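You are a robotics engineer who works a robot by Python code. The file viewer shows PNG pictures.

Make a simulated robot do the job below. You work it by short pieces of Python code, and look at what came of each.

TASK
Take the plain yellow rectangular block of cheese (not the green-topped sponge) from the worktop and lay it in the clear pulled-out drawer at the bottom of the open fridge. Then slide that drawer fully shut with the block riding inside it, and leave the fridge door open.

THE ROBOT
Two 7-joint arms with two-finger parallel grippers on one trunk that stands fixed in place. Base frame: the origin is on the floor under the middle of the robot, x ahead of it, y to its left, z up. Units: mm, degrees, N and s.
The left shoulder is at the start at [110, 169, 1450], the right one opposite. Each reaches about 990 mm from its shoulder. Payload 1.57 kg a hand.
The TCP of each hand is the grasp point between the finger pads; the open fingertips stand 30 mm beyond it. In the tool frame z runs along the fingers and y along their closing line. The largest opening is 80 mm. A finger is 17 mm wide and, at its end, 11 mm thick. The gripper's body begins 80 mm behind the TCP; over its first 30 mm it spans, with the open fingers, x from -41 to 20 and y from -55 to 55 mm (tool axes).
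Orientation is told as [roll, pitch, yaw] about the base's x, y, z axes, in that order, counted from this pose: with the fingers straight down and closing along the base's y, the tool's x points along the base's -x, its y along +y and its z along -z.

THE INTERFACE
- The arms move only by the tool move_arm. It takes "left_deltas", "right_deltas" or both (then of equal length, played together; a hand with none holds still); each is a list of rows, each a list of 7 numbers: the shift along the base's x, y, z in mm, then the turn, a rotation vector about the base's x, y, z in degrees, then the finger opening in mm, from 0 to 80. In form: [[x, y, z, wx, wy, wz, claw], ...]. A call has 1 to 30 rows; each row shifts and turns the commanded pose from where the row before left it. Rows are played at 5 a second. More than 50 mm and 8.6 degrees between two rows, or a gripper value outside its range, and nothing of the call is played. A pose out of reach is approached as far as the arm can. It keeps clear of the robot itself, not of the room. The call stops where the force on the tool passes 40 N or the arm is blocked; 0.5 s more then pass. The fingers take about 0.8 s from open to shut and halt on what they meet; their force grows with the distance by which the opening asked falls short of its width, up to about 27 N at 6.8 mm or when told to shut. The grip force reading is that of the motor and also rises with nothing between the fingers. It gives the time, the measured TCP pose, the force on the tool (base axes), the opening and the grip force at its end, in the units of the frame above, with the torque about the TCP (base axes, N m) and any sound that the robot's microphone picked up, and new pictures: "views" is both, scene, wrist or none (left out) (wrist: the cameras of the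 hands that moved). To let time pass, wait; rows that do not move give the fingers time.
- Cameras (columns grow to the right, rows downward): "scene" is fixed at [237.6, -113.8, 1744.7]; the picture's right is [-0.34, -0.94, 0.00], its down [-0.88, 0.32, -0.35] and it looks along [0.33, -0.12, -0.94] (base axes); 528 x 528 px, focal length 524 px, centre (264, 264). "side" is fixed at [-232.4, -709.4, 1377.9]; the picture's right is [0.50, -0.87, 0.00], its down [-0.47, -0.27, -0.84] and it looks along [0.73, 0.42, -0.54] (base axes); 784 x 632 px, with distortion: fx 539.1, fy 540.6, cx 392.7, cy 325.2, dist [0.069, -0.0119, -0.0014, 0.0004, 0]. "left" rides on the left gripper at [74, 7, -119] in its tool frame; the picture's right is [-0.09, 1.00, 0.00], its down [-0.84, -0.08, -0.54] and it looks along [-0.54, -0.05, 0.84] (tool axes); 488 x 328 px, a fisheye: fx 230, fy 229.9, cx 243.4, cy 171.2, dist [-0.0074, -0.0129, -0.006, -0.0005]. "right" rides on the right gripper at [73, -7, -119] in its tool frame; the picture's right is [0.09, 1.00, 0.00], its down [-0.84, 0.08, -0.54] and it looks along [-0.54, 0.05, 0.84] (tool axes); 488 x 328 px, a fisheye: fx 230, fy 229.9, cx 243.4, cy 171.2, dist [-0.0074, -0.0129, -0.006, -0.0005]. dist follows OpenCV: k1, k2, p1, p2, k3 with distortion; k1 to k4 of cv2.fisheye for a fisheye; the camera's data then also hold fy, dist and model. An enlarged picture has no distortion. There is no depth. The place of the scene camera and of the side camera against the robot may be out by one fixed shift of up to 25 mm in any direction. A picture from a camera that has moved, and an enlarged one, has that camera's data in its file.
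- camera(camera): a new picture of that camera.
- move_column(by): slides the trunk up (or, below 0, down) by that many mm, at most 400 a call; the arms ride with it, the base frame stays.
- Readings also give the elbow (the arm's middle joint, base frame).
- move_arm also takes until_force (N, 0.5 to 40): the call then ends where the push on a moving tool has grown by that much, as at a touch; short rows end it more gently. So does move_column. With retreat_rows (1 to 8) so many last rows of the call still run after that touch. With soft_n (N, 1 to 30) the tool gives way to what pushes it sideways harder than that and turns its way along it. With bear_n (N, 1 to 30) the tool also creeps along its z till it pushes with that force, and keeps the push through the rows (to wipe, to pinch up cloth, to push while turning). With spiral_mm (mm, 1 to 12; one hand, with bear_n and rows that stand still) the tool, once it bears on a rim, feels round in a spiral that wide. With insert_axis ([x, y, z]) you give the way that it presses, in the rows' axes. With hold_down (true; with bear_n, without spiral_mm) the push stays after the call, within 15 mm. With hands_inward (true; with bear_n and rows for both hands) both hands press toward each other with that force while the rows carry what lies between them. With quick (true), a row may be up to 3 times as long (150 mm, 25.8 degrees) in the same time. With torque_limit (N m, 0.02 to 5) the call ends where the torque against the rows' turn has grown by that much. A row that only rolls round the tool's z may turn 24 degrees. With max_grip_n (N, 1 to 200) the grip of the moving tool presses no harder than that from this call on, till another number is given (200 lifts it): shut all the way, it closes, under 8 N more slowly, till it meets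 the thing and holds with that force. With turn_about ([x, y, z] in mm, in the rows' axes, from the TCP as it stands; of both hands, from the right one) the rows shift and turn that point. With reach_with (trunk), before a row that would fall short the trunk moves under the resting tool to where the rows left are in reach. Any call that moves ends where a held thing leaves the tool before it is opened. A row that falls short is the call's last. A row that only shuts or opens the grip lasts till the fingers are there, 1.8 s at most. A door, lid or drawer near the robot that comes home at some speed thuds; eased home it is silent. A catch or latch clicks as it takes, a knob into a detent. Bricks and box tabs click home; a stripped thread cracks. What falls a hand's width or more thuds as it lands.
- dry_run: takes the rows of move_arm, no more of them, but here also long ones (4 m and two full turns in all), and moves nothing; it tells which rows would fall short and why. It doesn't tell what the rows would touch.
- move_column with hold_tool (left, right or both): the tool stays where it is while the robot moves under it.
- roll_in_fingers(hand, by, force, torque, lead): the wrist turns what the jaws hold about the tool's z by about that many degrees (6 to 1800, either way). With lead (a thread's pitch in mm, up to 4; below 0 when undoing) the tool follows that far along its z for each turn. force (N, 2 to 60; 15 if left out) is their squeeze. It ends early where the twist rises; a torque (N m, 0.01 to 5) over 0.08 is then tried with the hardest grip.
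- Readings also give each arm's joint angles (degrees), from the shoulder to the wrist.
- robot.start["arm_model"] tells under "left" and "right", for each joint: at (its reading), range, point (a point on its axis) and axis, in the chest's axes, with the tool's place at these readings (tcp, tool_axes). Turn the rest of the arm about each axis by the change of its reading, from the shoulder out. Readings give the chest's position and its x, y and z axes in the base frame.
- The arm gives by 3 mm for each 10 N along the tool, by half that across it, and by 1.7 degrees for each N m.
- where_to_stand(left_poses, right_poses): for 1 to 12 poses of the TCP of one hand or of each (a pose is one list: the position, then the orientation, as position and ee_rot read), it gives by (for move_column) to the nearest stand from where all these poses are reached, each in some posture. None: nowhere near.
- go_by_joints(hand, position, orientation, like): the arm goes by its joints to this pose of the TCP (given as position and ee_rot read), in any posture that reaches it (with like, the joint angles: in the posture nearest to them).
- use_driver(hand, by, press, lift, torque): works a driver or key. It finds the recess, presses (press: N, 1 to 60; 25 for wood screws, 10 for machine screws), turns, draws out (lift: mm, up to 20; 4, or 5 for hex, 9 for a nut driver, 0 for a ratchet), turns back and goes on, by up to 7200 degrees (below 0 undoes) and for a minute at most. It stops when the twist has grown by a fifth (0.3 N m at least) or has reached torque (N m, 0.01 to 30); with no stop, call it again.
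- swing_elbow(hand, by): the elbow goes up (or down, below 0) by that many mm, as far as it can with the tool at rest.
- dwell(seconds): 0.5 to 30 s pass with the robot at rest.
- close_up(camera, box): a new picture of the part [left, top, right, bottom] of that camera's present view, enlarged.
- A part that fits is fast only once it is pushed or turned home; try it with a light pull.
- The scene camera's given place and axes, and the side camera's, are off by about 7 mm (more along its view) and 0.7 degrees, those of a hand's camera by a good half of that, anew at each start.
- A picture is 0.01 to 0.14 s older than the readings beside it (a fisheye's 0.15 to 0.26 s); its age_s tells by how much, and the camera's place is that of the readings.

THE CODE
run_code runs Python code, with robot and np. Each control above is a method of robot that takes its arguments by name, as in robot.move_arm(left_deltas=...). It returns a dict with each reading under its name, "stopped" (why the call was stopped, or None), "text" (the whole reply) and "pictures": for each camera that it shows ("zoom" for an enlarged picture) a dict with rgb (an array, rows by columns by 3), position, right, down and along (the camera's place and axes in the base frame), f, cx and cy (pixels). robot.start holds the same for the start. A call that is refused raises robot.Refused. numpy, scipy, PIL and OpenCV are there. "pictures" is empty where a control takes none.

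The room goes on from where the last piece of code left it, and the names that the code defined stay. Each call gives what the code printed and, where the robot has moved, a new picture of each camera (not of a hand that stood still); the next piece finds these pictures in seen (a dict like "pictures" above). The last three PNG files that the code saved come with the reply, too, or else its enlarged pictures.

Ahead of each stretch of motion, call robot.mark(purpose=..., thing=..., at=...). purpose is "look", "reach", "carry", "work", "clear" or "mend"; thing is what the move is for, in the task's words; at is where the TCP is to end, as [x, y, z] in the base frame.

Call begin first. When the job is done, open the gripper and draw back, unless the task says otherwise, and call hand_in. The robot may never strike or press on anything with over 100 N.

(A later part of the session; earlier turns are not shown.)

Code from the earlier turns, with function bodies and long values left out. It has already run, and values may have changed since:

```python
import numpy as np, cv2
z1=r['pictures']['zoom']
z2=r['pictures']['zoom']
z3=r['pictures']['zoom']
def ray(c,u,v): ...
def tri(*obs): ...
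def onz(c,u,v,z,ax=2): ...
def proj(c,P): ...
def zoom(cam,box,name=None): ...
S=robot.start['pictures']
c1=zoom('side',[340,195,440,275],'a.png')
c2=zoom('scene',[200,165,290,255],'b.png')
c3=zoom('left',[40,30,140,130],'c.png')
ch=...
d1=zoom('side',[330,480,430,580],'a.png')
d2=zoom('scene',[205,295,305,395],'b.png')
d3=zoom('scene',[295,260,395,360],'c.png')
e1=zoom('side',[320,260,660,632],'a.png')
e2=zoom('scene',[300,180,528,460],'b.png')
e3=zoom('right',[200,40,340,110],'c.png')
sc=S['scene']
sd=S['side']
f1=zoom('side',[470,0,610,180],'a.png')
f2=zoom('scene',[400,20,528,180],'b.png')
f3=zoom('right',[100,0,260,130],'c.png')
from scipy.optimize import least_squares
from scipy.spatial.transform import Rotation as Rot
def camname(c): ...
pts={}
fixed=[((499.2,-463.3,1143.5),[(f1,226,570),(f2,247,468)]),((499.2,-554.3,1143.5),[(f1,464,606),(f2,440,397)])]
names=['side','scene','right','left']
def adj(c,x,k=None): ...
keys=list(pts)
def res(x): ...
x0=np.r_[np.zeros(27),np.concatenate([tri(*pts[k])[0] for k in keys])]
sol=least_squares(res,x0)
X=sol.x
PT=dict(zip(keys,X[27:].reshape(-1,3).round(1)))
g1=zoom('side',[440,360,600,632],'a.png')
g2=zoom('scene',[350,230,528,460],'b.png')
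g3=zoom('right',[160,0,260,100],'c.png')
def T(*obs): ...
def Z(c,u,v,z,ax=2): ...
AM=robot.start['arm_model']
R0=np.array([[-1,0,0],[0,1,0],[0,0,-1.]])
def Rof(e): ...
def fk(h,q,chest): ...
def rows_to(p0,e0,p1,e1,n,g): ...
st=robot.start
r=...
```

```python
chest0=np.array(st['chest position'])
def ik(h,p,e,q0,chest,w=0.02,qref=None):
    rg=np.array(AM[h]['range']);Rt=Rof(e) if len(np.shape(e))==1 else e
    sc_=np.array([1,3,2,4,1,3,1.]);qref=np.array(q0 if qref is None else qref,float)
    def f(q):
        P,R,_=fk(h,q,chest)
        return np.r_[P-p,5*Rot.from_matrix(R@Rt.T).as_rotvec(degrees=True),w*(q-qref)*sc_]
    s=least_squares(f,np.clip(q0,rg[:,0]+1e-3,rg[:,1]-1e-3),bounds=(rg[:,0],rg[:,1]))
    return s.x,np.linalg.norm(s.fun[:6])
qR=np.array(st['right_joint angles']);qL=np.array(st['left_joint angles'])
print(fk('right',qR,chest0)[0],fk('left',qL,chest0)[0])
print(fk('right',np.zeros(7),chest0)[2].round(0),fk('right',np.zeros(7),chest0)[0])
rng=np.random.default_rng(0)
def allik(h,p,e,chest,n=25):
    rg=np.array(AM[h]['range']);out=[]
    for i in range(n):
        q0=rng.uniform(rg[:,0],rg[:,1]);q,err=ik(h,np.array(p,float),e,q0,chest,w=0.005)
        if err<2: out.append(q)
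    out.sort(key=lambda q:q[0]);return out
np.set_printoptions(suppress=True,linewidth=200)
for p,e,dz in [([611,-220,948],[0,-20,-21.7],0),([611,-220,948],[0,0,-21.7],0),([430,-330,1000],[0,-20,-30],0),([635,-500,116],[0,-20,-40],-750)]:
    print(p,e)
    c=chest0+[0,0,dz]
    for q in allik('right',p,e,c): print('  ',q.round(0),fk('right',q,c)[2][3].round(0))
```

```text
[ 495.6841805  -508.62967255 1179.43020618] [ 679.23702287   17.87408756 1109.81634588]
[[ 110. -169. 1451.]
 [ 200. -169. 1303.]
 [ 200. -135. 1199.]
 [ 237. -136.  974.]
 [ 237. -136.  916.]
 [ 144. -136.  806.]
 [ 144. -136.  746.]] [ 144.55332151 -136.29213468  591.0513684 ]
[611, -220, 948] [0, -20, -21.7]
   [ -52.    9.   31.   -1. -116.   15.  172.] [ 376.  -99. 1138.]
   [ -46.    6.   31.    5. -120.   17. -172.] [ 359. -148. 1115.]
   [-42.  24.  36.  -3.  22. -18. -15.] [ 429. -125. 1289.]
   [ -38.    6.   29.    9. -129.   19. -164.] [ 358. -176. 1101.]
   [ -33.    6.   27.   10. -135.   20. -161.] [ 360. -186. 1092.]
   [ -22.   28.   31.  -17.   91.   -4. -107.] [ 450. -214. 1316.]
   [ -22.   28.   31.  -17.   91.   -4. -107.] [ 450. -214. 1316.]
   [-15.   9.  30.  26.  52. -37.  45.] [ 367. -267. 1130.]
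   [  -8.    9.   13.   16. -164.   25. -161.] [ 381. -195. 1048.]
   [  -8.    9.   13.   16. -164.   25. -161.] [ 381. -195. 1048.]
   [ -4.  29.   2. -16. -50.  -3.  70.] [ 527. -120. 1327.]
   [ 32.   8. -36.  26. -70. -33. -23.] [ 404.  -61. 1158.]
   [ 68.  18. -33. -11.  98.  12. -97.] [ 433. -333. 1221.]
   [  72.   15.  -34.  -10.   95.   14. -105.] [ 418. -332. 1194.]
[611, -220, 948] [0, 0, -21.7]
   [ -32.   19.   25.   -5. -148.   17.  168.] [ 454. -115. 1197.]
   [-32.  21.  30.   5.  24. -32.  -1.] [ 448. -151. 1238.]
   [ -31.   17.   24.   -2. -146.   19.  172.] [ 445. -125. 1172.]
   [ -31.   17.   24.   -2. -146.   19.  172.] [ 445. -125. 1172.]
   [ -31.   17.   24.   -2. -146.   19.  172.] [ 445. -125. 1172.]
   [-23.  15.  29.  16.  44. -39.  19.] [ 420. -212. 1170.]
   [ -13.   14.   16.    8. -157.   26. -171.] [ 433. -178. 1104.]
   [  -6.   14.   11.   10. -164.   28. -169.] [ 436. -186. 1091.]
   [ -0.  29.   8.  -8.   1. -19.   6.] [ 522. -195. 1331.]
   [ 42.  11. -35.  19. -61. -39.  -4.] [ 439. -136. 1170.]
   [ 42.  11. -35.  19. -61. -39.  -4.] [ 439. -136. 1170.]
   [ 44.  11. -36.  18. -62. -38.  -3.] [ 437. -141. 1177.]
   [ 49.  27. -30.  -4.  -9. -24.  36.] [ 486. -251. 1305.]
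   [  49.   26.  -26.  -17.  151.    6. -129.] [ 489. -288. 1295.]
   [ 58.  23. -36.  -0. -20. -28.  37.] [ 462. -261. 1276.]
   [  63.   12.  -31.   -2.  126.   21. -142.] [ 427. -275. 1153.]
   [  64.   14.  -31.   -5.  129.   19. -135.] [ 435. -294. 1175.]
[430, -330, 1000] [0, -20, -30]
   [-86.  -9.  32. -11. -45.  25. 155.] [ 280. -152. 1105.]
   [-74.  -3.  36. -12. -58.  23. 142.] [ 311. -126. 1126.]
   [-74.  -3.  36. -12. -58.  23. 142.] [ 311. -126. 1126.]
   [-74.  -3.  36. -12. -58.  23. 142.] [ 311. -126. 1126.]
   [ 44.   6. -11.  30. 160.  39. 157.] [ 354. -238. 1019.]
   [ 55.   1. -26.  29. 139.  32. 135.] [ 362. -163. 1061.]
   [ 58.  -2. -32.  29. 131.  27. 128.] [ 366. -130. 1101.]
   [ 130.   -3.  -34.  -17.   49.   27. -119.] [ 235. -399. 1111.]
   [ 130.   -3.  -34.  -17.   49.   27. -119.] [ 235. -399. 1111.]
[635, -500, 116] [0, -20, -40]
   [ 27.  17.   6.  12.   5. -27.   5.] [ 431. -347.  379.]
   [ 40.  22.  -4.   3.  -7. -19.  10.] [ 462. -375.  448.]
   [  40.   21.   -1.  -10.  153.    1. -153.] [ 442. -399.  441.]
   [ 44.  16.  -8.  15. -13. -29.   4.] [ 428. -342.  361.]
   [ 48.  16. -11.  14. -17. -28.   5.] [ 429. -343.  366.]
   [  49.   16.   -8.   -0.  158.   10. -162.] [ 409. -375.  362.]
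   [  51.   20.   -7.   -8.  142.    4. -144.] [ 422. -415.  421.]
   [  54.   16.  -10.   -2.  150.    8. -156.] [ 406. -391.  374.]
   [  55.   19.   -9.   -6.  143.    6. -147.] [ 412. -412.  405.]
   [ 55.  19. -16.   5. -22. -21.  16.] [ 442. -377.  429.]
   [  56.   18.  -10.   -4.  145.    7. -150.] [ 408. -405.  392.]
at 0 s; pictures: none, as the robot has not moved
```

```python
def ikm(h,p,e,q0,chest):
    # IK that keeps off the joint ends
    rg=np.array(AM[h]['range']);Rt=Rof(e);mid=rg.mean(1);half=(rg[:,1]-rg[:,0])/2
    def f(q):
        P,R,_=fk(h,q,chest)
        return np.r_[P-p,5*Rot.from_matrix(R@Rt.T).as_rotvec(degrees=True),1.0*((q-mid)/half)**4]
    s=least_squares(f,np.clip(q0,rg[:,0]+1e-3,rg[:,1]-1e-3),bounds=(rg[:,0],rg[:,1]))
    return s.x,np.linalg.norm(s.fun[:6])
q0=np.array([60,22,-28,3,-10,-28,20.])
for dz in (0,120):
  c=chest0+[0,0,dz]
  for t in (0,10,20):
    for p,yaw in [([611,-220,948],-21.7),([590,-215,1020],-21.7),([450,-330,985],-40),([450,-400,985],-60),([450,-440,985],-50),([450,-330,850],-40),([450,-330,750],-40)]:
        q,err=ikm('right',np.array(p,float),[0,-t,yaw],q0,c)
        print(dz,t,p,yaw,q.round(0),round(err,1),fk('right',q,c)[2][3].round(0))
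```

```text
0 0 [611, -220, 948] -21.7 [ 37.  29. -22.  -7.  -2. -20.  29.] 0.0 [ 511. -233. 1326.]
0 0 [590, -215, 1020] -21.7 [ 37.  35. -23. -10.  11. -20.  23.] 0.0 [ 495. -217. 1401.]
0 0 [450, -330, 985] -40 [ 64.  35. -31. -17.  25. -10.  15.] 0.0 [ 443. -327. 1391.]
0 0 [450, -400, 985] -60 [ 70.  34. -27. -15.  16. -13.  32.] 0.0 [ 422. -385. 1389.]
0 0 [450, -440, 985] -50 [ 73.  34. -26. -13.  12. -15.  20.] 0.0 [ 407. -415. 1385.]
0 0 [450, -330, 850] -40 [ 64.  22. -31. -15. -47.  -9.  80.] 0.0 [ 452. -329. 1257.]
0 0 [450, -330, 750] -40 [  4.  17.  19.  -6.  37. -13. -24.] 0.0 [ 434. -296. 1153.]
0 10 [611, -220, 948] -21.7 [ 35.  30. -24. -10.  -9. -14.  40.] 0.0 [ 509. -207. 1339.]
0 10 [590, -215, 1020] -21.7 [ 35.  36. -24. -13.  11. -13.  26.] 0.0 [ 491. -192. 1412.]
0 10 [450, -330, 985] -40 [ 67.  35. -36. -17.  23.  -8.  24.] 13.4 [ 435. -300. 1385.]
0 10 [450, -400, 985] -60 [ 67.  34. -31. -17.   9.  -8.  47.] 0.0 [ 436. -344. 1387.]
0 10 [450, -440, 985] -50 [ 72.  34. -28. -16.  10.  -8.  26.] 0.0 [ 416. -391. 1387.]
0 10 [450, -330, 850] -40 [ 69.  20. -36. -17. -79. -12. 115.] 28.6 [ 436. -318. 1247.]
0 10 [450, -330, 750] -40 [ 110.   -1.  -32.  -11. -122.  -24.   70.] 0.0 [ 293. -355. 1096.]
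0 20 [611, -220, 948] -21.7 [ 38.  29. -32. -14. -42.  -9.  85.] 0.0 [ 486. -160. 1330.]
0 20 [590, -215, 1020] -21.7 [ 33.  36. -27. -16.   0.  -7.  43.] 0.0 [ 483. -154. 1407.]
0 20 [450, -330, 985] -40 [ 66.  35. -36. -17.  16.  -6.  32.] 44.6 [ 439. -292. 1384.]
0 20 [450, -400, 985] -60 [ 67.  35. -36. -17.  -3.  -7.  67.] 23.2 [ 435. -303. 1383.]
0 20 [450, -440, 985] -50 [ 74.  34. -36. -17.  -4.  -4.  53.] 9.3 [ 417. -343. 1379.]
0 20 [450, -330, 850] -40 [ 74.  15. -36. -17. -98. -17. 125.] 58.7 [ 416. -330. 1210.]
0 20 [450, -330, 750] -40 [ 114.   -1.  -28.  -16. -143.  -26.   89.] 0.0 [ 267. -363. 1071.]
120 0 [611, -220, 948] -21.7 [ 26.  22. -12.  -2. -11. -20.  24.] 0.0 [ 513. -224. 1328.]
120 0 [590, -215, 1020] -21.7 [ 35.  26. -21.  -7.  -9. -18.  33.] 0.0 [ 514. -230. 1410.]
120 0 [450, -330, 985] -40 [ 62.  24. -31. -15. -39.  -9.  75.] 0.0 [ 459. -324. 1391.]
120 0 [450, -400, 985] -60 [ 65.  25. -24. -12. -21. -11.  59.] 0.0 [ 437. -400. 1391.]
120 0 [450, -440, 985] -50 [ 69.  25. -22. -10. -17. -13.  37.] 0.0 [ 417. -433. 1389.]
120 0 [450, -330, 850] -40 [  6.  16.  17.  -4.  34. -14. -18.] 0.0 [ 428. -294. 1252.]
120 0 [450, -330, 750] -40 [ 37.   8.  -4.   9.  -7. -20.  10.] 14.4 [ 354. -276. 1140.]
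120 10 [611, -220, 948] -21.7 [ 29.  22. -17.  -6. -27. -13.  43.] 0.0 [ 512. -208. 1340.]
120 10 [590, -215, 1020] -21.7 [ 33.  27. -23. -11. -23. -11.  53.] 0.0 [ 512. -196. 1418.]
120 10 [450, -330, 985] -40 [ 66.  22. -36. -17. -69. -10. 110.] 31.4 [ 446. -306. 1386.]
120 10 [450, -400, 985] -60 [ 74.  22. -36. -17. -75. -11. 127.] 7.3 [ 422. -353. 1386.]
120 10 [450, -440, 985] -50 [ 81.  22. -36. -14. -63. -11.  93.] 0.1 [ 396. -394. 1385.]
120 10 [450, -330, 850] -40 [  93.    4.  -30.  -11. -112.  -20.   86.] 0.0 [ 333. -355. 1225.]
120 10 [450, -330, 750] -40 [ 35.   7.  -3.   9. -10. -16.  13.] 0.5 [ 344. -259. 1131.]
120 20 [611, -220, 948] -21.7 [ 44.  18. -30. -11. -83. -13. 102.] 0.0 [ 477. -203. 1330.]
120 20 [590, -215, 1020] -21.7 [ 43.  24. -36. -17. -86. -11. 129.] 6.9 [ 474. -170. 1404.]
120 20 [450, -330, 985] -40 [ 67.  19. -36. -17. -87. -14. 124.] 65.6 [ 439. -305. 1360.]
120 20 [450, -400, 985] -60 [ 73.  20. -36. -17. -87. -15. 137.] 35.6 [ 423. -345. 1368.]
120 20 [450, -440, 985] -50 [ 82.  20. -36. -17. -94. -13. 125.] 30.6 [ 393. -389. 1366.]
120 20 [450, -330, 850] -40 [ 110.   -1.  -27.  -15. -144.  -24.   91.] 0.0 [ 274. -353. 1184.]
120 20 [450, -330, 750] -40 [ 26.   8.  -1.   5. -16.  -8.  28.] 0.0 [ 357. -243. 1136.]
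at 0 s; pictures: none, as the robot has not moved
```

```python
for t in (8,10,13,16):
  for p,yaw in [([615,-500,116],-45),([635,-505,116],-45),([640,-505,116],-35)]:
    c=chest0+[0,0,-750];q,err=ikm('right',np.array(p,float),[0,-t,yaw],np.array([44,18,-8,10,-13,-25,4.]),c)
    print(t,p,yaw,q.round(0),round(err,1),fk('right',q,c)[2][3].round(0))
print('items',[Z(sd,*p,910) for p in [(110,162),(118,147),(50,128),(200,147),(342,157),(85,135)]])
print('floor px',proj(adj(sd,X),[[380,520,0],[380,520,300],[300,700,0],[450,650,0]]).round(0))
TILT=13
cc=(PT['A']+PT['B']+PT['C']+PT['D'])/4
ax=(PT['C']+PT['D']-PT['A']-PT['B'])/2;yawc=np.degrees(np.arctan2(ax[1],ax[0]));print(cc,yawc,np.linalg.norm(ax))
eg=[0,-TILT,yawc];zg=Rof(eg)[:,2]
pg=np.array([cc[0],cc[1],947.])-3*ax/np.linalg.norm(ax)*[1,1,0];pre=pg-75*zg
def ease(n,a=0.25):
    t=(np.arange(n)+.5)/n;v=np.minimum(1,np.minimum(t,1-t)/a+0.15);return np.r_[0,np.cumsum(v)/v.sum()]
def jpath(h,q0,p0,e0,p1,e1,n,chest,qg=None):
    q1,err=ikm(h,np.array(p1,float),e1,q0 if qg is None else qg,chest)
    s=ease(n);P=[];Rs=[]
    a0=fk(h,q0,chest);a1=fk(h,q1,chest)
    r0=Rot.from_matrix(Rof(e0)@a0[1].T).as_rotvec();r1=Rot.from_matrix(Rof(e1)@a1[1].T).as_rotvec()
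    for u in s:
        p,R,_=fk(h,q0+(q1-q0)*u,chest)
        P.append(p+(1-u)*(np.array(p0)-a0[0])+u*(np.array(p1)-a1[0]));Rs.append(Rot.from_rotvec((1-u)*r0+u*r1).as_matrix()@R)
    return np.array(P),Rs,q1,err
def torows(P,Rs,g):
    g=np.broadcast_to(g,len(P)-1)
    return [[float(x) for x in list(P[i+1]-P[i])+list(Rot.from_matrix(Rs[i+1]@Rs[i].T).as_rotvec(degrees=True))+[g[i]]] for i in range(len(P)-1)]
PR,RR,q1,err=jpath('right',qR,st['right_position'],st['right_ee_rot'],pre,eg,18,chest0,qg=np.array([37,30,-22,-7,0,-20,29.]));print(q1.round(0),err);print(PR.round(0))
PL,RL,q2,err=jpath('left',qL,st['left_position'],st['left_ee_rot'],[370,560,1070],[0,0,60],18,chest0,qg=qL+[60,0,0,-5,0,10,0]);print(q2.round(0),err,fk('left',q2,chest0)[2].round(0));print(PL.round(0))
rR=torows(PR,RR,80);rL=torows(PL,RL,80)
print(np.abs(np.linalg.norm(np.array(rL)[:,:3],axis=1)).max(),np.linalg.norm(np.array(rL)[:,3:6],axis=1).max())
print(robot.dry_run(right_deltas=rR,left_deltas=rL)['text'])
```

```text
8 [615, -500, 116] -45 [ 43.  19.  -5.   9.  -7. -28.  11.] 7.0 [ 445. -375.  413.]
8 [635, -505, 116] -45 [ 42.  20.  -5.   9.  -7. -28.  12.] 22.1 [ 448. -373.  416.]
8 [640, -505, 116] -35 [ 42.  20.  -5.   9.  -5. -28.   1.] 24.8 [ 447. -375.  416.]
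10 [615, -500, 116] -45 [ 42.  19.  -5.   9.  -7. -28.  11.] 1.9 [ 445. -374.  411.]
10 [635, -505, 116] -45 [ 42.  19.  -5.   9.  -7. -27.  12.] 17.1 [ 448. -371.  414.]
10 [640, -505, 116] -35 [ 42.  19.  -5.   9.  -5. -27.   1.] 19.6 [ 446. -375.  414.]
13 [615, -500, 116] -45 [ 42.  21.  -5.   4.  -8. -23.  14.] 0.0 [ 456. -382.  444.]
13 [635, -505, 116] -45 [ 41.  19.  -5.   9.  -8. -27.  12.] 9.7 [ 448. -368.  411.]
13 [640, -505, 116] -35 [ 42.  19.  -5.   9.  -6. -26.   1.] 12.0 [ 445. -373.  411.]
16 [615, -500, 116] -45 [ 46.  22.  -9.   2. -12. -20.  19.] 0.0 [ 457. -386.  457.]
16 [635, -505, 116] -45 [ 41.  19.  -5.   9.  -9. -26.  13.] 2.6 [ 449. -365.  408.]
16 [640, -505, 116] -35 [ 42.  19.  -5.   9.  -6. -26.   1.] 4.6 [ 444. -372.  408.]
items [array([719. , 724.6, 910. ]), array([830.1, 833.5, 910. ]), array([ 861.3, 1198.5,  910. ]), array([960.2, 633.1, 910. ]), array([1096.5,  204.7,  910. ]), array([ 866. , 1032.3,  910. ])]
floor px [[143. 495.]
 [116. 423.]
 [ 80. 491.]
 [133. 464.]]
[ 615.775 -222.175  949.675] -21.37970350388507 102.18222692816977
[ 34.  35. -24. -14.   8. -12.  29.] 0.011279479967234116
[[ 499. -509. 1174.]
 [ 505. -505. 1170.]
 [ 516. -499. 1164.]
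 [ 532. -489. 1154.]
 [ 550. -474. 1142.]
 [ 567. -457. 1129.]
 [ 583. -439. 1116.]
 [ 595. -419. 1103.]
 [ 605. -399. 1091.]
 [ 613. -378. 1079.]
 [ 618. -356. 1068.]
 [ 621. -334. 1058.]
 [ 622. -312. 1048.]
 [ 620. -290. 1040.]
 [ 615. -267. 1032.]
 [ 610. -247. 1027.]
 [ 604. -231. 1023.]
 [ 600. -221. 1021.]
 [ 597. -215. 1020.]]
[109.  37. -36.  -3.  21. -30.  20.] 26.018877452827542 [[ 110.  169. 1451.]
 [  83.  248. 1293.]
 [  69.  353. 1332.]
 [ 255.  479. 1377.]
 [ 299.  516. 1373.]
 [ 386.  586. 1276.]
 [ 384.  583. 1216.]]
[[ 682.   17. 1105.]
 [ 684.   29. 1105.]
 [ 687.   51. 1105.]
 [ 689.   84. 1105.]
 [ 688.  127. 1105.]
 [ 683.  173. 1104.]
 [ 674.  218. 1103.]
 [ 661.  263. 1102.]
 [ 644.  306. 1100.]
 [ 623.  347. 1098.]
 [ 598.  386. 1095.]
 [ 570.  422. 1092.]
 [ 538.  455. 1089.]
 [ 504.  485. 1085.]
 [ 467.  512. 1081.]
 [ 430.  533. 1077.]
 [ 401.  547. 1074.]
 [ 381.  556. 1071.]
 [ 370.  560. 1070.]]
46.35872723777577 4.373232780647899
left hand would fall short: row 10, 11, 12, 13, 14, 15, 16, 17, 18 (row 10: joint 3, 6 at its end (1 is at the shoulder); short by 21.0 mm and 2.0 degrees; no clear posture reaches the last pose from here; it does with the tool turned by [-13.0, 8.0, 0.0] degrees about the base axes; with reach_with the robot looks for a place from which the rows are in reach)
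right hand would fall short: row 5, 6, 7, 8, 9, 10, 11, 12, 13, 14, 15, 16, 17, 18 (row 5: joint 3, 6 at its end (1 is at the shoulder); short by 7.0 mm and 1.0 degrees; another posture of the arm reaches the last pose; with reach_with the robot looks for a place from which the rows are in reach)
at 0 s; pictures: scene, side
```

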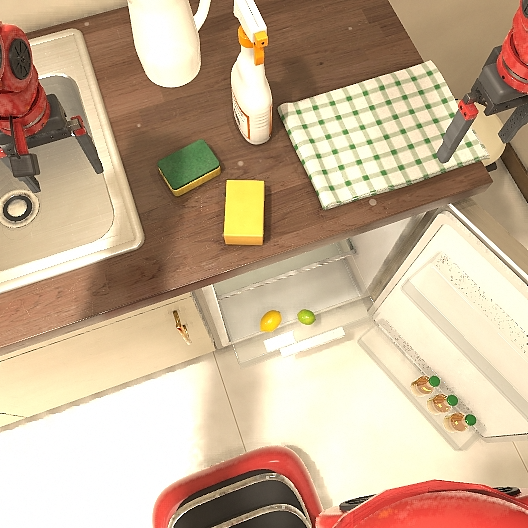

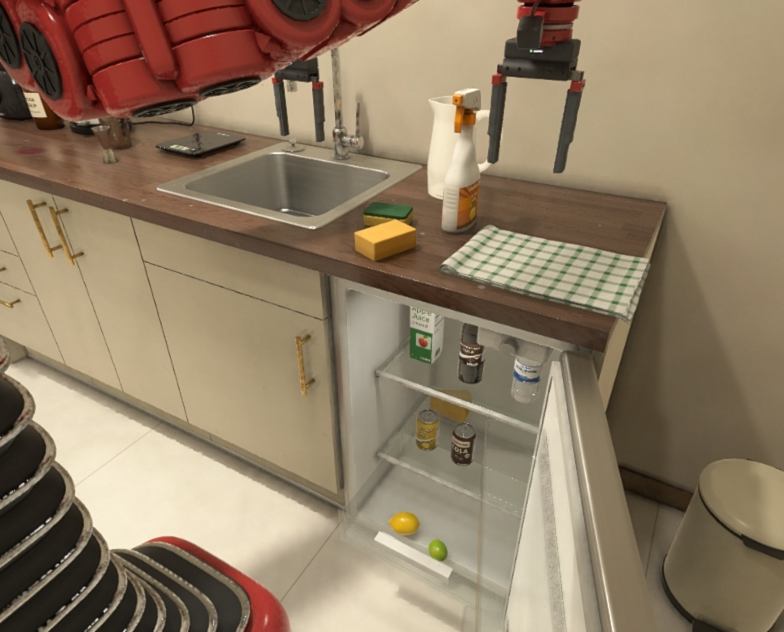

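```python
def Rz(a): a=np.radians(a);c,s=np.cos(a),np.sin(a);return np.array([[c,-s,0],[s,c,0],[0,0,1]])
def Ry(a): a=np.radians(a);c,s=np.cos(a),np.sin(a);return np.array([[c,0,s],[0,1,0],[-s,0,c]])
def Rx(a): a=np.radians(a);c,s=np.cos(a),np.sin(a);return np.array([[1,0,0],[0,c,-s],[0,s,c]])
par=np.array([84.7,57.7,49,60.,155])
def fk2(h,q,chest,par=par,full=False):
    sg=1 if h=='left' else -1
    L0,L,d6,L6,Lt=par
    p=np.array(AM[h]['point'][0],float);R=Rz(sg*q[0]);P=[p.copy()];key=[p.copy()]
    def step(l):
        nonlocal p
        p=p+R@np.array([0,0,-l]);P.append(p.copy())
    for i in range(3): step(L0 if i==0 else L);R=R@Ry(-q[1])
    key.append(p.copy())
    for i in range(2): step(L);R=R@Rx(sg*q[2])
    key.append(p.copy())
    for i in range(4): step(L);R=R@Ry(-q[3])
    key.append(p.copy())
    step(L);R=R@Rz(sg*q[4]);key.append(p.copy())
    for i in range(3): step(d6 if i==0 else L6);R=R@Ry(-q[5])
    key.append(p.copy())
    step(60);R=R@Rz(sg*q[6]);key.append(p.copy())
    step(Lt)
    return p+chest,R@R0,np.array(P if full else key)+chest
for h,q in(('left',qL),('right',qR)):
    p,R,K=fk2(h,AM[h]['at'],np.zeros(3))
    print((K-np.array(AM[h]['point'])).round(1),p-AM[h]['tcp'],(R.T-np.array(AM[h]['tool_axes'])).round(3))
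```

```text
[[ 0.   0.   0. ]
 [-0.2  0.2 -0. ]
 [-0.   0.2 -0.3]
 [ 0.5 -0.1 -0.9]
 [ 0.7 -0.1 -1. ]
 [-0.8  0.6 -5.9]
 [-0.9  0.7 -5.9]] [-1.3694083   0.88861274 -5.92116464] [[ 0.     0.     0.003]
 [ 0.    -0.     0.001]
 [-0.003  0.001  0.   ]]
[[ 0.   0.   0. ]
 [-0.5  0.   0.1]
 [-0.3 -0.3  0. ]
 [ 0.3 -0.5 -0.6]
 [ 0.5 -0.6 -0.7]
 [-0.6 -0.2 -6.1]
 [-0.7 -0.2 -6.1]] [-1.24069606  0.05344066 -6.15109157] [[ 0.     0.     0.003]
 [ 0.    -0.     0.001]
 [-0.003  0.001  0.   ]]
at 0 s; pictures: none, as the robot has not moved
```

```python
def rr(pp): return np.concatenate([np.r_[(fk2(h,AM[h]['at'],np.zeros(3),pp)[2]-AM[h]['point']).ravel(),fk2(h,AM[h]['at'],np.zeros(3),pp)[0]-AM[h]['tcp']] for h in('left','right')])
s=least_squares(rr,par);par[:]=s.x;print(par,np.abs(s.fun).max())
fk=fk2
for dz in (0,120):
  c=chest0+[0,0,dz]
  for t in (0,13,20):
    for p,yaw in [([611,-220,948],-21.7),([590,-215,1020],-21.7),([450,-330,985],-40),([430,-400,985],-50),([450,-330,850],-40)]:
      s_=''
      for q0 in ([60,22,-28,-8,-10,-20,20.],[60,15,-28,15,-10,-30,20.]):
        q,err=ikm('right',np.array(p,float),[0,-t,yaw],np.array(q0),c)
        s_+=f"  | {q.round(0)} {err:.0f} {fk('right',q,c)[2][3].round(0)}"
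      print(dz,t,p,yaw,s_)
for t in (0,8,13,20):
  for p,yaw in [([615,-500,116],-45),([635,-505,116],-45),([640,-505,116],-35)]:
    c=chest0+[0,0,-750];q,err=ikm('right',np.array(p,float),[0,-t,yaw],np.array([44,18,-8,5,-13,-25,4.]),c)
    print(t,p,yaw,q.round(0),round(err,1),fk('right',q,c)[2][3].round(0))
```

```text
[ 84.30692002  57.61916855  55.64198992  57.14001478 154.94079602] 0.6415620978267622
0 0 [611, -220, 948] -21.7   | [ 53.  37. -36. -10.  23. -20.  28.] 8 [ 467. -238. 1314.]  | [ 40.  14. -31.  17. -48. -39.   6.] 0 [ 426. -166. 1168.]
0 0 [590, -215, 1020] -21.7   | [ 57.  22. -36.   8. -22. -39.  26.] 39 [ 447. -237. 1250.]  | [ 57.  22. -36.   8. -22. -39.  26.] 39 [ 447. -237. 1250.]
0 0 [450, -330, 985] -40   | [ 73.  37. -36.  -9.  26. -25.  26.] 108 [ 422. -356. 1316.]  | [ 30.   8. -36.  31. -90. -39. -29.] 20 [ 372. -138. 1183.]
0 0 [430, -400, 985] -50   | [ 84.  37. -36.  -9.  25. -25.  26.] 95 [ 382. -411. 1319.]  | [ 45.   9. -36.  29. -87. -39. -26.] 22 [ 377. -199. 1180.]
0 0 [450, -330, 850] -40   | [ 66.  35. -36. -17.  31. -12.  19.] 48 [ 423. -325. 1253.]  | [ 42.   4. -29.  27. -63. -36. -17.] 0 [ 344. -166. 1092.]
0 13 [611, -220, 948] -21.7   | [ 49.  37. -36. -11.  17. -16.  33.] 46 [ 469. -218. 1306.]  | [ 24.  10. -28.  23. -57. -36.  -6.] 0 [ 391. -112. 1140.]
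0 13 [590, -215, 1020] -21.7   | [ 20.  12. -33.  26. -73. -39. -14.] 0 [ 391.  -87. 1192.]  | [ 20.  12. -33.  26. -73. -39. -14.] 0 [ 391.  -87. 1192.]
0 13 [450, -330, 985] -40   | [ 68.  37. -36. -11.  21. -21.  31.] 148 [ 434. -332. 1309.]  | [ 18.   8. -32.  35. -86. -38. -32.] 0 [ 355. -115. 1170.]
0 13 [430, -400, 985] -50   | [ 80.  37. -36. -10.  20. -22.  31.] 136 [ 397. -392. 1312.]  | [ 32.   8. -32.  34. -83. -38. -30.] 0 [ 366. -173. 1168.]
0 13 [450, -330, 850] -40   | [ 64.  34. -36. -17.  12.  -9.  37.] 86 [ 425. -310. 1236.]  | [ 30.   1. -27.  31. -56. -33. -18.] 0 [ 304. -129. 1072.]
0 20 [611, -220, 948] -21.7   | [ 46.  37. -36. -13.  12. -13.  40.] 64 [ 470. -201. 1298.]  | [ 18.   8. -27.  26. -57. -34.  -8.] 0 [ 370.  -93. 1125.]
0 20 [590, -215, 1020] -21.7   | [ 11.  10. -30.  29. -71. -37. -17.] 0 [ 374.  -69. 1175.]  | [ 11.  10. -30.  29. -71. -37. -17.] 0 [ 374.  -69. 1175.]
0 20 [450, -330, 985] -40   | [ 63.  37. -36. -12.  15. -18.  39.] 169 [ 445. -305. 1299.]  | [ 13.   7. -36.  37. -88. -33. -33.] 5 [ 338.  -92. 1180.]
0 20 [430, -400, 985] -50   | [ 75.  37. -36. -12.  15. -19.  37.] 156 [ 410. -372. 1304.]  | [ 25.   7. -30.  36. -79. -36. -30.] 0 [ 350. -151. 1156.]
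0 20 [450, -330, 850] -40   | [ 63.  32. -36. -17. -10.  -7.  59.] 105 [ 425. -297. 1222.]  | [ 25.  -1. -26.  32. -51. -31. -16.] 0 [ 277. -113. 1058.]
120 0 [611, -220, 948] -21.7   | [ 47.  28. -28.  -8.  -7. -18.  33.] 0 [ 469. -249. 1328.]  | [ 41.  13. -25.  11. -36. -32.  13.] 0 [ 419. -191. 1226.]
120 0 [590, -215, 1020] -21.7   | [ 49.  37. -36. -13.  28. -16.  24.] 4 [ 466. -221. 1414.]  | [ 35.  11. -29.  18. -50. -37.   2.] 0 [ 407. -149. 1252.]
120 0 [450, -330, 985] -40   | [ 65.  36. -36. -17.  34. -13.  17.] 54 [ 427. -323. 1384.]  | [ 40.   4. -30.  27. -65. -37. -18.] 0 [ 348. -164. 1221.]
120 0 [430, -400, 985] -50   | [ 75.  36. -36. -17.  35. -13.  16.] 41 [ 395. -378. 1389.]  | [ 54.   5. -30.  26. -63. -37. -16.] 0 [ 351. -222. 1221.]
120 0 [450, -330, 850] -40   | [ 76.  26. -33. -16. -25.  -8.  53.] 0 [ 378. -346. 1278.]  | [ 55.   2. -23.  20. -46. -30.  -6.] 0 [ 319. -192. 1147.]
120 13 [611, -220, 948] -21.7   | [ 46.  33. -34. -15.  -3.  -8.  47.] 0 [ 460. -214. 1357.]  | [ 29.   8. -23.  19. -43. -30.   3.] 0 [ 373. -136. 1191.]
120 13 [590, -215, 1020] -21.7   | [ 43.  37. -36. -16.  23. -10.  31.] 37 [ 466. -194. 1403.]  | [ 23.   7. -27.  24. -54. -34.  -6.] 0 [ 368. -104. 1228.]
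120 13 [450, -330, 985] -40   | [ 63.  35. -36. -17.  19. -10.  32.] 93 [ 430. -308. 1369.]  | [ 29.   1. -28.  32. -59. -34. -19.] 0 [ 309. -126. 1201.]
120 13 [430, -400, 985] -50   | [ 73.  35. -36. -17.  20.  -9.  31.] 80 [ 400. -365. 1373.]  | [ 42.   2. -28.  30. -58. -33. -18.] 0 [ 322. -177. 1201.]
120 13 [450, -330, 850] -40   | [ 80.  25. -36. -17. -72.  -7.  99.] 18 [ 363. -330. 1264.]  | [ 45.  -1. -20.  24. -39. -26.  -8.] 0 [ 277. -152. 1127.]
120 20 [611, -220, 948] -21.7   | [ 44.  34. -36. -17. -22.  -5.  71.] 5 [ 453. -195. 1354.]  | [ 24.   6. -21.  21. -42. -28.   1.] 0 [ 348. -120. 1175.]
120 20 [590, -215, 1020] -21.7   | [ 40.  37. -36. -17.  16.  -7.  40.] 51 [ 465. -177. 1397.]  | [ 17.   6. -26.  26. -53. -32.  -8.] 0 [ 344.  -89. 1213.]
120 20 [450, -330, 985] -40   | [ 61.  34. -36. -17.   0.  -8.  52.] 112 [ 431. -294. 1355.]  | [ 23.  -0. -27.  33. -54. -31. -18.] 0 [ 282. -111. 1187.]
120 20 [430, -400, 985] -50   | [ 72.  34. -36. -17.   2.  -8.  49.] 99 [ 403. -354. 1360.]  | [ 37.   0. -26.  32. -53. -31. -17.] 0 [ 300. -156. 1188.]
120 20 [450, -330, 850] -40   | [ 85.  22. -36. -17. -97. -10. 116.] 30 [ 346. -327. 1242.]  | [ 41.  -2. -19.  25. -35. -23.  -7.] 0 [ 251. -136. 1117.]
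0 [615, -500, 116] -45 [ 33.  25.   0.   0.   0. -25.  12.] 14.6 [ 448. -391.  445.]
0 [635, -505, 116] -45 [ 33.  25.   0.   0.   0. -25.  12.] 28.9 [ 451. -388.  447.]
0 [640, -505, 116] -35 [ 32.  25.  -0.   0.  -0. -25.   3.] 32.0 [ 452. -386.  448.]
8 [615, -500, 116] -45 [ 54.  24. -14.   1. -11. -23.  21.] 0.0 [ 427. -397.  436.]
8 [635, -505, 116] -45 [ 32.  25.  -0.   0.  -2. -23.  14.] 5.0 [ 452. -382.  440.]
8 [640, -505, 116] -35 [ 32.  25.  -0.   0.  -0. -22.   3.] 7.5 [ 451. -384.  441.]
13 [615, -500, 116] -45 [ 65.  21. -21.   4. -23. -24.  22.] 0.0 [ 404. -382.  412.]
13 [635, -505, 116] -45 [ 52.  23. -14.   2. -14. -22.  22.] 0.0 [ 429. -387.  426.]
13 [640, -505, 116] -35 [ 50.  23. -12.   2. -10. -22.   9.] 0.0 [ 430. -390.  425.]
20 [615, -500, 116] -45 [ 58.  15. -19.  12. -31. -26.  12.] 0.0 [ 391. -331.  360.]
20 [635, -505, 116] -45 [ 58.  18. -18.   8. -27. -24.  19.] 0.0 [ 404. -353.  379.]
20 [640, -505, 116] -35 [ 59.  18. -18.   8. -23. -23.   7.] 0.0 [ 401. -363.  382.]
at 0 s; pictures: none, as the robot has not moved
```

```python
TILT=18
eg=[0,-TILT,yawc];zg=Rof(eg)[:,2];u=ax/np.linalg.norm(ax)*[1,1,0]
pg=np.array([cc[0],cc[1],947.])-4*u;pre=pg-70*zg
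PR,RR,q1,err=jpath('right',qR,st['right_position'],st['right_ee_rot'],pre,eg,18,chest0,qg=np.array([20,10,-30,26,-65,-36,-10.]));print(q1.round(0),err);print(PR.round(0))
rR=torows(PR,RR,80)
print(robot.dry_run(right_deltas=rR)['text'])
for tgt,e in [([370,620,1060],[0,0,60]),([370,600,1060],[0,-20,60]),([400,560,1050],[0,-25,55]),([400,540,1060],[0,-30,50])]:
    PL,RL,q2,err=jpath('left',qL,st['left_position'],st['left_ee_rot'],tgt,e,18,chest0,qg=qL+[60,-15,0,15,-40,0,0]);print(q2.round(0),round(err),fk('left',q2,chest0,full=True)[2][:,0].max())
    rL=torows(PL,RL,80);print(np.linalg.norm(np.array(rL)[:,:3],axis=1).max(),PL[:,2].min())
    print(robot.dry_run(left_deltas=rL)['text'])
for p,e in [([595,-215,985],eg),([520,-290,985],[0,-20,-25]),([450,-360,975],[0,-20,-30]),([430,-380,900],[0,-18,-40]),([420,-380,850],[0,-18,-60]),([420,-380,850],[0,-18,-90]),([420,-380,920],[0,-18,-60])]:
    q,err=ikm('right',np.array(p,float),e,q1,chest0);print(p,e,q.round(0),round(err),fk('right',q,chest0)[2][3].round(0))
for p,e,dz in [([600,-505,119],[0,-18,-90],-750),([600,-505,119],[0,-18,-90],-700),([600,-505,290],[0,-18,-90],-750),([600,-505,290],[0,-18,-90],-700),([450,-400,290],[0,-18,-70],-700),([450,-400,290],[0,-18,-70],-750),([440,-365,215],[0,-45,0],-750),([650,-365,215],[0,-45,0],-750),([440,-365,215],[0,-45,-30],-750),([650,-365,215],[0,-45,-30],-750)]:
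    c=chest0+[0,0,dz];q,err=ikm('right',np.array(p,float),e,q1,c);print(p,e,dz,q.round(0),round(err),fk('right',q,c)[2][3].round(0))
```

```text
[ 14.  11. -30.  28. -70. -38. -15.] 0.007921026976262208
[[ 499. -509. 1174.]
 [ 511. -504. 1176.]
 [ 533. -494. 1181.]
 [ 563. -479. 1188.]
 [ 599. -457. 1197.]
 [ 633. -432. 1206.]
 [ 661. -407. 1213.]
 [ 683. -382. 1216.]
 [ 700. -358. 1214.]
 [ 711. -335. 1207.]
 [ 716. -314. 1195.]
 [ 715. -293. 1176.]
 [ 707. -274. 1152.]
 [ 693. -256. 1124.]
 [ 672. -240. 1092.]
 [ 645. -227. 1061.]
 [ 621. -219. 1038.]
 [ 603. -215. 1022.]
 [ 592. -213. 1014.]]
every row is in reach
[112.  26. -36.   8. -13. -39.  14.] 11 376.6009264162517
52.327940904114 1058.6878836415376
left hand would fall short: row 14, 15, 16, 17, 18 (row 14: joint 3, 6 at its end (1 is at the shoulder); short by 10.0 mm and 1.0 degrees; the last pose is in reach with the trunk moved by -100.0 mm; with reach_with the robot looks for a place from which the rows are in reach)
[ 73.  13. -33.  28. -70. -39. -31.] 0 370.0029669330971
66.36831085106921 1060.0
every row is in reach
[ 58.  11. -31.  31. -70. -38. -36.] 0 400.0032197652217
68.0962229356292 1050.0
every row is in reach
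[ 51.  10. -31.  35. -72. -37. -46.] 0 400.0062188749413
71.81995672055169 1060.0
every row is in reach
[595, -215, 985] [0, -18, np.float64(-21.37970350388507)] [ 15.   9. -29.  28. -65. -37. -13.] 0 [ 374.  -81. 1154.]
[520, -290, 985] [0, -20, -25] [ 14.   7. -30.  34. -73. -36. -32.] 0 [ 349.  -95. 1154.]
[450, -360, 975] [0, -20, -30] [ 21.   6. -31.  37. -75. -37. -47.] 0 [ 341. -133. 1154.]
[430, -380, 900] [0, -18, -40] [ 31.   2. -29.  34. -60. -34. -31.] 0 [ 312. -148. 1096.]
[420, -380, 850] [0, -18, -60] [ 34.  -0. -26.  31. -56. -31.  -3.] 0 [ 294. -140. 1062.]
[420, -380, 850] [0, -18, -90] [ 34.   2. -26.  29. -67. -32.  33.] 0 [ 314. -139. 1067.]
[420, -380, 920] [0, -18, -60] [ 25.   3. -29.  35. -70. -34. -11.] 0 [ 320. -134. 1108.]
[600, -505, 119] [0, -18, -90] -750 [ 59.  24. -20.  -0. -30. -24.  79.] 0 [ 431. -369.  436.]
[600, -505, 119] [0, -18, -90] -700 [ 40.  22.  -8.   1. -25. -22.  74.] 0 [ 444. -353.  447.]
[600, -505, 290] [0, -18, -90] -750 [ 65.  23. -29.  10. -39. -36.  63.] 0 [ 425. -347.  491.]
[600, -505, 290] [0, -18, -90] -700 [ 62.  21. -26.  10. -41. -34.  63.] 0 [ 425. -342.  508.]
[450, -400, 290] [0, -18, -70] -700 [ 28.   8. -30.  33. -83. -36.  -2.] 0 [ 368. -153.  459.]
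[450, -400, 290] [0, -18, -70] -750 [ 26.  11. -31.  33. -93. -38.  -7.] 0 [ 385. -154.  447.]
[440, -365, 215] [0, -45, 0] -750 [ 61.  -1.  28.  37.  76. -24.  -9.] 1 [  78. -341.  334.]
[650, -365, 215] [0, -45, 0] -750 [ 44.   6. -20.  26. -10. -30. -45.] 0 [ 348. -229.  327.]
[440, -365, 215] [0, -45, -30] -750 [ 33.  -5.   2.  37.   5. -28.   2.] 44 [ 157. -213.  258.]
[650, -365, 215] [0, -45, -30] -750 [ 28.   6. -20.  27. -38. -25.  -9.] 0 [ 353. -162.  325.]
at 0 s; pictures: scene, side
```

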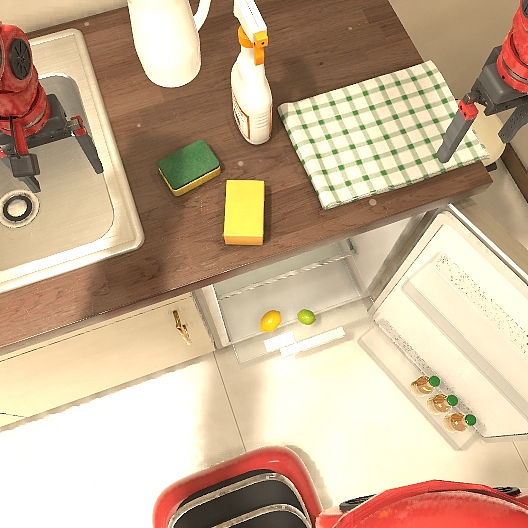

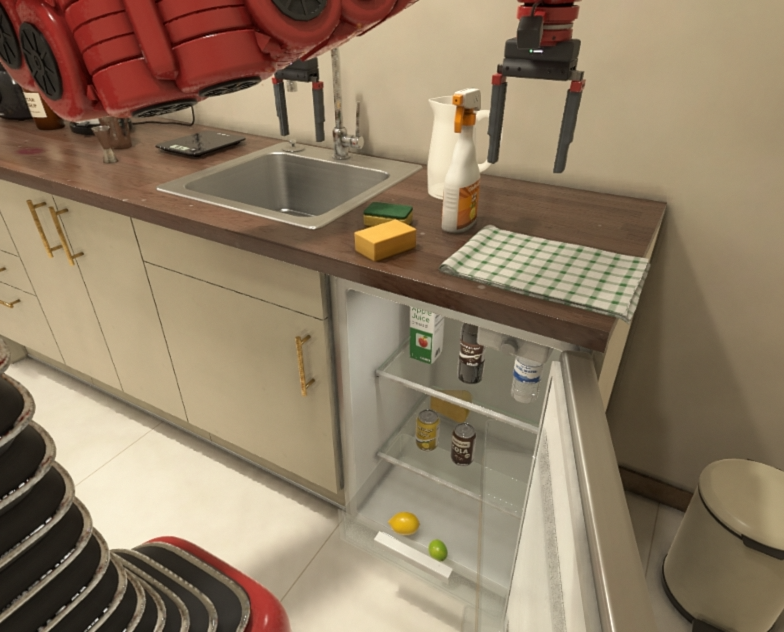

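```python
from scipy.spatial.transform import Slerp
from scipy.interpolate import PchipInterpolator, CubicSpline
def cpath(W,E,n,a=0.25,eased=True):
    W=np.array(W,float);d=np.r_[0,np.cumsum(np.linalg.norm(np.diff(W,axis=0),axis=1))];d/=d[-1]
    s=ease(n,a) if eased else np.linspace(0,1,n+1);s[-1]=1
    P=PchipInterpolator(d,W)(s);Ei=PchipInterpolator(d,np.array(E,float))(s)
    return P,[Rof(e) for e in Ei]
def chk(rows):
    a=np.array(rows);return np.linalg.norm(a[:,:3],axis=1).max().round(1),np.linalg.norm(a[:,3:6],axis=1).max().round(1)
def sim(h,P,Rs,q,chest):
    Q=[];E=[]
    for p,R in zip(P[1:],Rs[1:]):
        q,err=ik(h,p,R,q,chest,w=0.05);Q.append(q);E.append(err)
    return np.array(Q),np.array(E)
N=20
for W,E in [([st['right_position'],[575,-470,1110],[615,-350,1050],pre],[st['right_ee_rot'],[0,-8,-12],[0,-16,-20],eg]),
            ([st['right_position'],[570,-480,1120],[620,-360,1060],pre],[st['right_ee_rot'],[-5,-8,-5],[-4,-16,-15],eg]),
            ([st['right_position'],[560,-490,1100],[605,-370,1030],pre],[st['right_ee_rot'],[0,-6,-8],[0,-15,-17],eg])]:
    PR,RR=cpath(W,E,N);rR=torows(PR,RR,80);print(chk(rR),robot.dry_run(right_deltas=rR)['text'])
    Q,Er=sim('right',PR,RR,qR,chest0);print(Er.round(0),Q[-1].round(0))
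for W,E in [([st['left_position'],[660,200,1080],[560,400,1060],[410,520,1040]],[st['left_ee_rot'],[0,-12,15],[0,-22,38],[0,-27,50]]),
            ([st['left_position'],[650,210,1070],[550,400,1050],[410,530,1030]],[st['left_ee_rot'],[0,-14,15],[0,-20,38],[0,-23,50]])]:
    PL,RL=cpath(W,E,N);rL=torows(PL,RL,80);print(chk(rL),robot.dry_run(left_deltas=rL)['text'])
    Q,Er=sim('left',PL,RL,qL,chest0);print(Er.round(0),Q[-1].round(0))
```

```text
(np.float64(25.8), np.float64(3.1)) right hand would fall short: row 5, 6, 7, 8, 9, 10, 11, 12, 13, 14, 15, 16, 17, 18, 19, 20 (row 5: joint 3, 6 at its end (1 is at the shoulder); short by 11.0 mm and 1.0 degrees; another posture of the arm reaches the last pose; with reach_with the robot looks for a place from which the rows are in reach)
[ 0.  0.  0.  0.  1.  4.  8. 13. 16. 10.  2.  0.  0.  0.  0.  0.  0.  0.  0.  0.] [ 19.  10. -36.  27. -77. -36. -16.]
(np.float64(26.2), np.float64(2.6)) right hand would fall short: row 2, 3, 4, 5, 6, 7, 8, 9, 10, 11, 12, 13, 14, 15, 16, 17, 18, 19, 20 (row 2: joint 3, 6 at its end (1 is at the shoulder); short by 10.0 mm and 1.0 degrees; another posture of the arm reaches the last pose; with reach_with the robot looks for a place from which the rows are in reach)
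[ 1.  2.  4.  7.  9. 11. 13. 15. 11.  4.  0.  0.  0.  0.  0.  0.  0.  0.  0.  0.] [ 19.  10. -36.  27. -77. -36. -16.]
(np.float64(27.6), np.float64(2.5)) right hand would fall short: row 6, 7, 8, 9, 10, 11, 12, 13, 14, 15, 16, 17, 18, 19, 20 (row 6: joint 3, 6 at its end (1 is at the shoulder); short by 12.0 mm and 1.0 degrees; another posture of the arm reaches the last pose; with reach_with the robot looks for a place from which the rows are in reach)
[0. 0. 0. 0. 0. 0. 3. 7. 6. 0. 0. 0. 0. 0. 0. 0. 0. 0. 0. 0.] [ 19.  10. -36.  27. -77. -36. -16.]
(np.float64(38.2), np.float64(4.5)) left hand would fall short: row 6, 7, 8, 9, 10, 11, 12, 13, 14, 15, 16, 17, 18, 19, 20 (row 6: joint 3, 6 at its end (1 is at the shoulder); short by 37.0 mm and 4.0 degrees; another posture of the arm reaches the last pose; with reach_with the robot looks for a place from which the rows are in reach)
[ 0.  0.  0.  0.  0. 11. 16. 10.  3.  0.  0.  0.  0.  0.  0.  0.  0.  0.  0.  0.] [ 50.  10. -35.  34. -78. -35. -44.]
(np.float64(38.0), np.float64(4.5)) left hand would fall short: row 5, 6, 7, 8, 9, 10, 11, 12, 13, 14, 15, 16, 17, 18, 19, 20 (row 5: joint 3, 6 at its end (1 is at the shoulder); short by 21.0 mm and 2.0 degrees; another posture of the arm reaches the last pose; with reach_with the robot looks for a place from which the rows are in reach)
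[ 0.  0.  0.  0.  6. 15.  9.  4.  0.  0.  0.  0.  0.  0.  0.  0.  0.  0.  0.  0.] [ 56.  10. -35.  32. -75. -36. -41.]
at 0 s; pictures: scene, side
```

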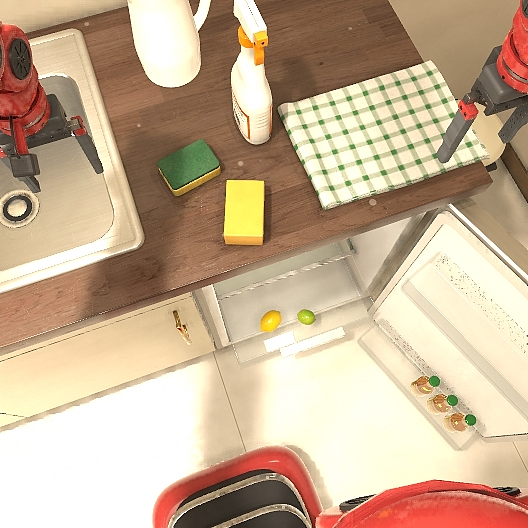

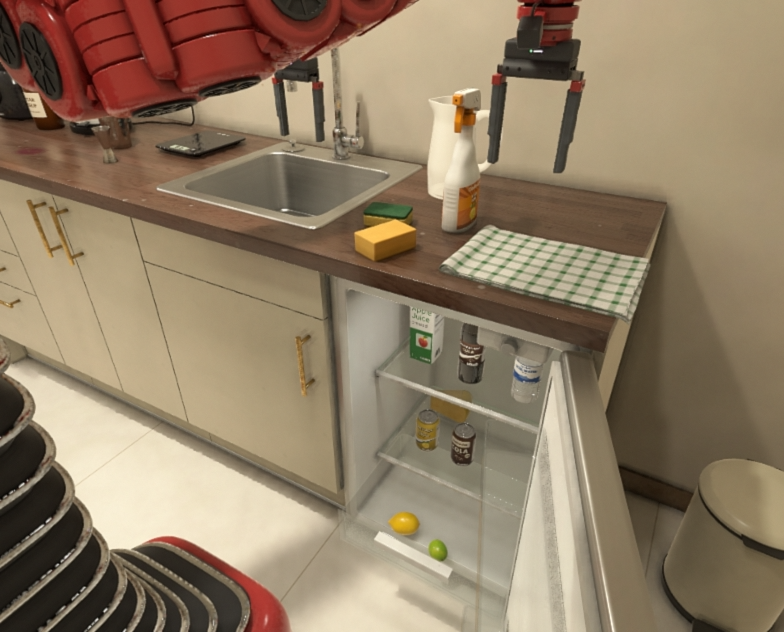

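```python
def optpath(h,q0,p0,e0,p1,e1,qg,chest,M=8,cons=None,marg=(5,1,2.0,1,5,1.8,5),wrot=3.5,wq=0.6):
    rg=np.array(AM[h]['range']);lo=rg[:,0]+marg;hi=rg[:,1]-marg
    q1,err=ikm(h,np.array(p1,float),e1,np.array(qg,float),chest)
    sc_=np.array([1,3,2,4,1,3,1.]);Rt=Rof(e1)
    a0=fk(h,q0,chest)
    def f(x):
        Q=np.vstack([q0,x.reshape(-1,7)]);F=[fk(h,q,chest) for q in Q]
        P=np.array([a[0] for a in F]);out=[np.diff(P,axis=0).ravel(),2*np.diff(P,2,axis=0).ravel()]
        dr=np.array([Rot.from_matrix(F[i+1][1]@F[i][1].T).as_rotvec(degrees=True) for i in range(M)])
        out+=[wrot*dr.ravel(),wrot*np.diff(dr,axis=0).ravel(),wq*(np.diff(Q,axis=0)*sc_).ravel(),wq*(np.diff(Q,2,axis=0)*sc_).ravel()]
        out+=[30*(P[-1]-p1),100*Rot.from_matrix(F[-1][1]@Rt.T).as_rotvec(degrees=True)]
        if cons: out+=[np.array([20*np.maximum(0,cons(a)) for a in F[1:]]).ravel()]
        return np.concatenate(out)
    x0=np.array([np.clip(q0+(q1-q0)*t,lo+1e-3,hi-1e-3) for t in np.linspace(0,1,M+1)[1:]]).ravel()
    s=least_squares(f,x0,bounds=(np.tile(lo,M),np.tile(hi,M)),max_nfev=60)
    return np.vstack([q0,s.x.reshape(-1,7)])
def sample(h,Q,p0,e0,p1,e1,n,chest,a=0.25):
    cs=PchipInterpolator(np.linspace(0,1,len(Q)),Q);s=ease(n,a);s[-1]=1
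    a0=fk(h,Q[0],chest);a1=fk(h,Q[-1],chest)
    r0=Rot.from_matrix(Rof(e0)@a0[1].T).as_rotvec();r1=Rot.from_matrix(Rof(e1)@a1[1].T).as_rotvec()
    P=[];Rs=[]
    for t in s:
        p,R,_=fk(h,cs(t),chest)
        P.append(p+(1-t)*(np.array(p0)-a0[0])+t*(np.array(p1)-a1[0]));Rs.append(Rot.from_rotvec((1-t)*r0+t*r1).as_matrix()@R)
    return np.array(P),Rs
def eul(R): return Rot.from_matrix(R@R0.T).as_euler('xyz',degrees=True)
QR=optpath('right',qR,st['right_position'],st['right_ee_rot'],pre,eg,[14,11,-30,28,-70,-38,-15],chest0,cons=lambda a:np.array([a[0][0]-645,1010-a[0][2]]))
PR,RR=sample('right',QR,st['right_position'],st['right_ee_rot'],pre,eg,22,chest0);rR=torows(PR,RR,80)
print(QR.round(0));print(np.c_[PR,[eul(R) for R in RR]].round(0));print(chk(rR),robot.dry_run(right_deltas=rR)['text'])
pL=[410,530,1040];eL=[0,-25,50]
QL=optpath('left',qL,st['left_position'],st['left_ee_rot'],pL,eL,[56,10,-33,32,-75,-36,-41],chest0,cons=lambda a:np.array([1035-a[0][2]]))
PL,RL=sample('left',QL,st['left_position'],st['left_ee_rot'],pL,eL,22,chest0);rL=torows(PL,RL,80)
print(QL.round(0));print(np.c_[PL,[eul(R) for R in RL]].round(0));print(chk(rL),robot.dry_run(left_deltas=rL)['text'])
```

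```text
[[100.  36. -36.   6.  21. -40. -18.]
 [ 91.  34. -34.   5.  14. -37. -15.]
 [ 83.  28. -34.   8.  -5. -37. -12.]
 [ 75.  23. -34.  11. -24. -37. -13.]
 [ 61.  18. -32.  15. -40. -37. -18.]
 [ 47.  15. -29.  20. -49. -37. -20.]
 [ 35.  13. -29.  23. -56. -37. -20.]
 [ 24.  11. -29.  26. -64. -37. -18.]
 [ 15.  10. -32.  28. -72. -37. -15.]]
[[ 499. -509. 1174.    0.    0.   -0.]
 [ 505. -508. 1169.    0.   -0.   -1.]
 [ 516. -507. 1163.    1.   -1.   -1.]
 [ 531. -504. 1153.    1.   -2.   -2.]
 [ 547. -497. 1137.    1.   -2.   -3.]
 [ 562. -482. 1117.    1.   -2.   -3.]
 [ 582. -476. 1101.   -0.   -5.   -5.]
 [ 599. -467. 1086.   -1.   -7.   -6.]
 [ 612. -457. 1070.   -2.   -9.   -7.]
 [ 625. -442. 1058.   -2.  -10.   -8.]
 [ 635. -427. 1047.   -3.  -12.   -9.]
 [ 639. -412. 1035.   -4.  -13.  -11.]
 [ 641. -395. 1026.   -4.  -14.  -12.]
 [ 640. -375. 1020.   -5.  -15.  -13.]
 [ 638. -353. 1016.   -5.  -16.  -14.]
 [ 633. -332. 1012.   -4.  -17.  -15.]
 [ 627. -310. 1010.   -4.  -18.  -16.]
 [ 620. -286. 1009.   -3.  -18.  -18.]
 [ 612. -264. 1010.   -3.  -19.  -19.]
 [ 605. -245. 1011.   -2.  -19.  -20.]
 [ 599. -230. 1012.   -1.  -18.  -21.]
 [ 595. -219. 1013.   -0.  -18.  -21.]
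 [ 592. -213. 1014.    0.  -18.  -21.]]
(np.float64(29.3), np.float64(3.2)) every row is in reach
[[ 17.  32. -21.   3.   5. -36.  27.]
 [ 31.  28. -28.   7. -10. -37.  28.]
 [ 40.  23. -34.  10. -33. -37.  23.]
 [ 34.  16. -34.  17. -61. -37.   5.]
 [ 31.  13. -34.  22. -71. -36.  -7.]
 [ 32.  11. -34.  26. -77. -36. -18.]
 [ 35.  11. -34.  30. -79. -36. -27.]
 [ 42.  10. -34.  32. -79. -36. -36.]
 [ 54.  10. -34.  33. -75. -36. -42.]]
[[ 682.   17. 1105.    0.    0.    0.]
 [ 683.   25. 1101.    0.   -0.    1.]
 [ 685.   38. 1096.    1.   -1.    2.]
 [ 687.   55. 1087.    2.   -3.    3.]
 [ 689.   77. 1078.    3.   -5.    5.]
 [ 689.  102. 1067.    4.   -7.    8.]
 [ 688.  131. 1056.    5.   -9.   10.]
 [ 691.  161. 1048.    6.  -12.   13.]
 [ 684.  188. 1043.    7.  -15.   15.]
 [ 664.  219. 1036.    7.  -16.   18.]
 [ 648.  246. 1034.    7.  -17.   21.]
 [ 631.  276. 1033.    6.  -19.   24.]
 [ 610.  307. 1033.    6.  -20.   27.]
 [ 589.  334. 1033.    5.  -20.   30.]
 [ 566.  360. 1034.    5.  -21.   32.]
 [ 541.  390. 1034.    4.  -22.   35.]
 [ 518.  417. 1035.    3.  -22.   38.]
 [ 491.  446. 1037.    2.  -23.   41.]
 [ 465.  472. 1037.    2.  -23.   44.]
 [ 445.  494. 1038.    1.  -24.   46.]
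 [ 428.  511. 1039.    1.  -24.   48.]
 [ 417.  523. 1040.    0.  -25.   49.]
 [ 410.  530. 1040.    0.  -25.   50.]]
(np.float64(39.5), np.float64(4.7)) every row is in reach
at 0 s; pictures: scene, side
```

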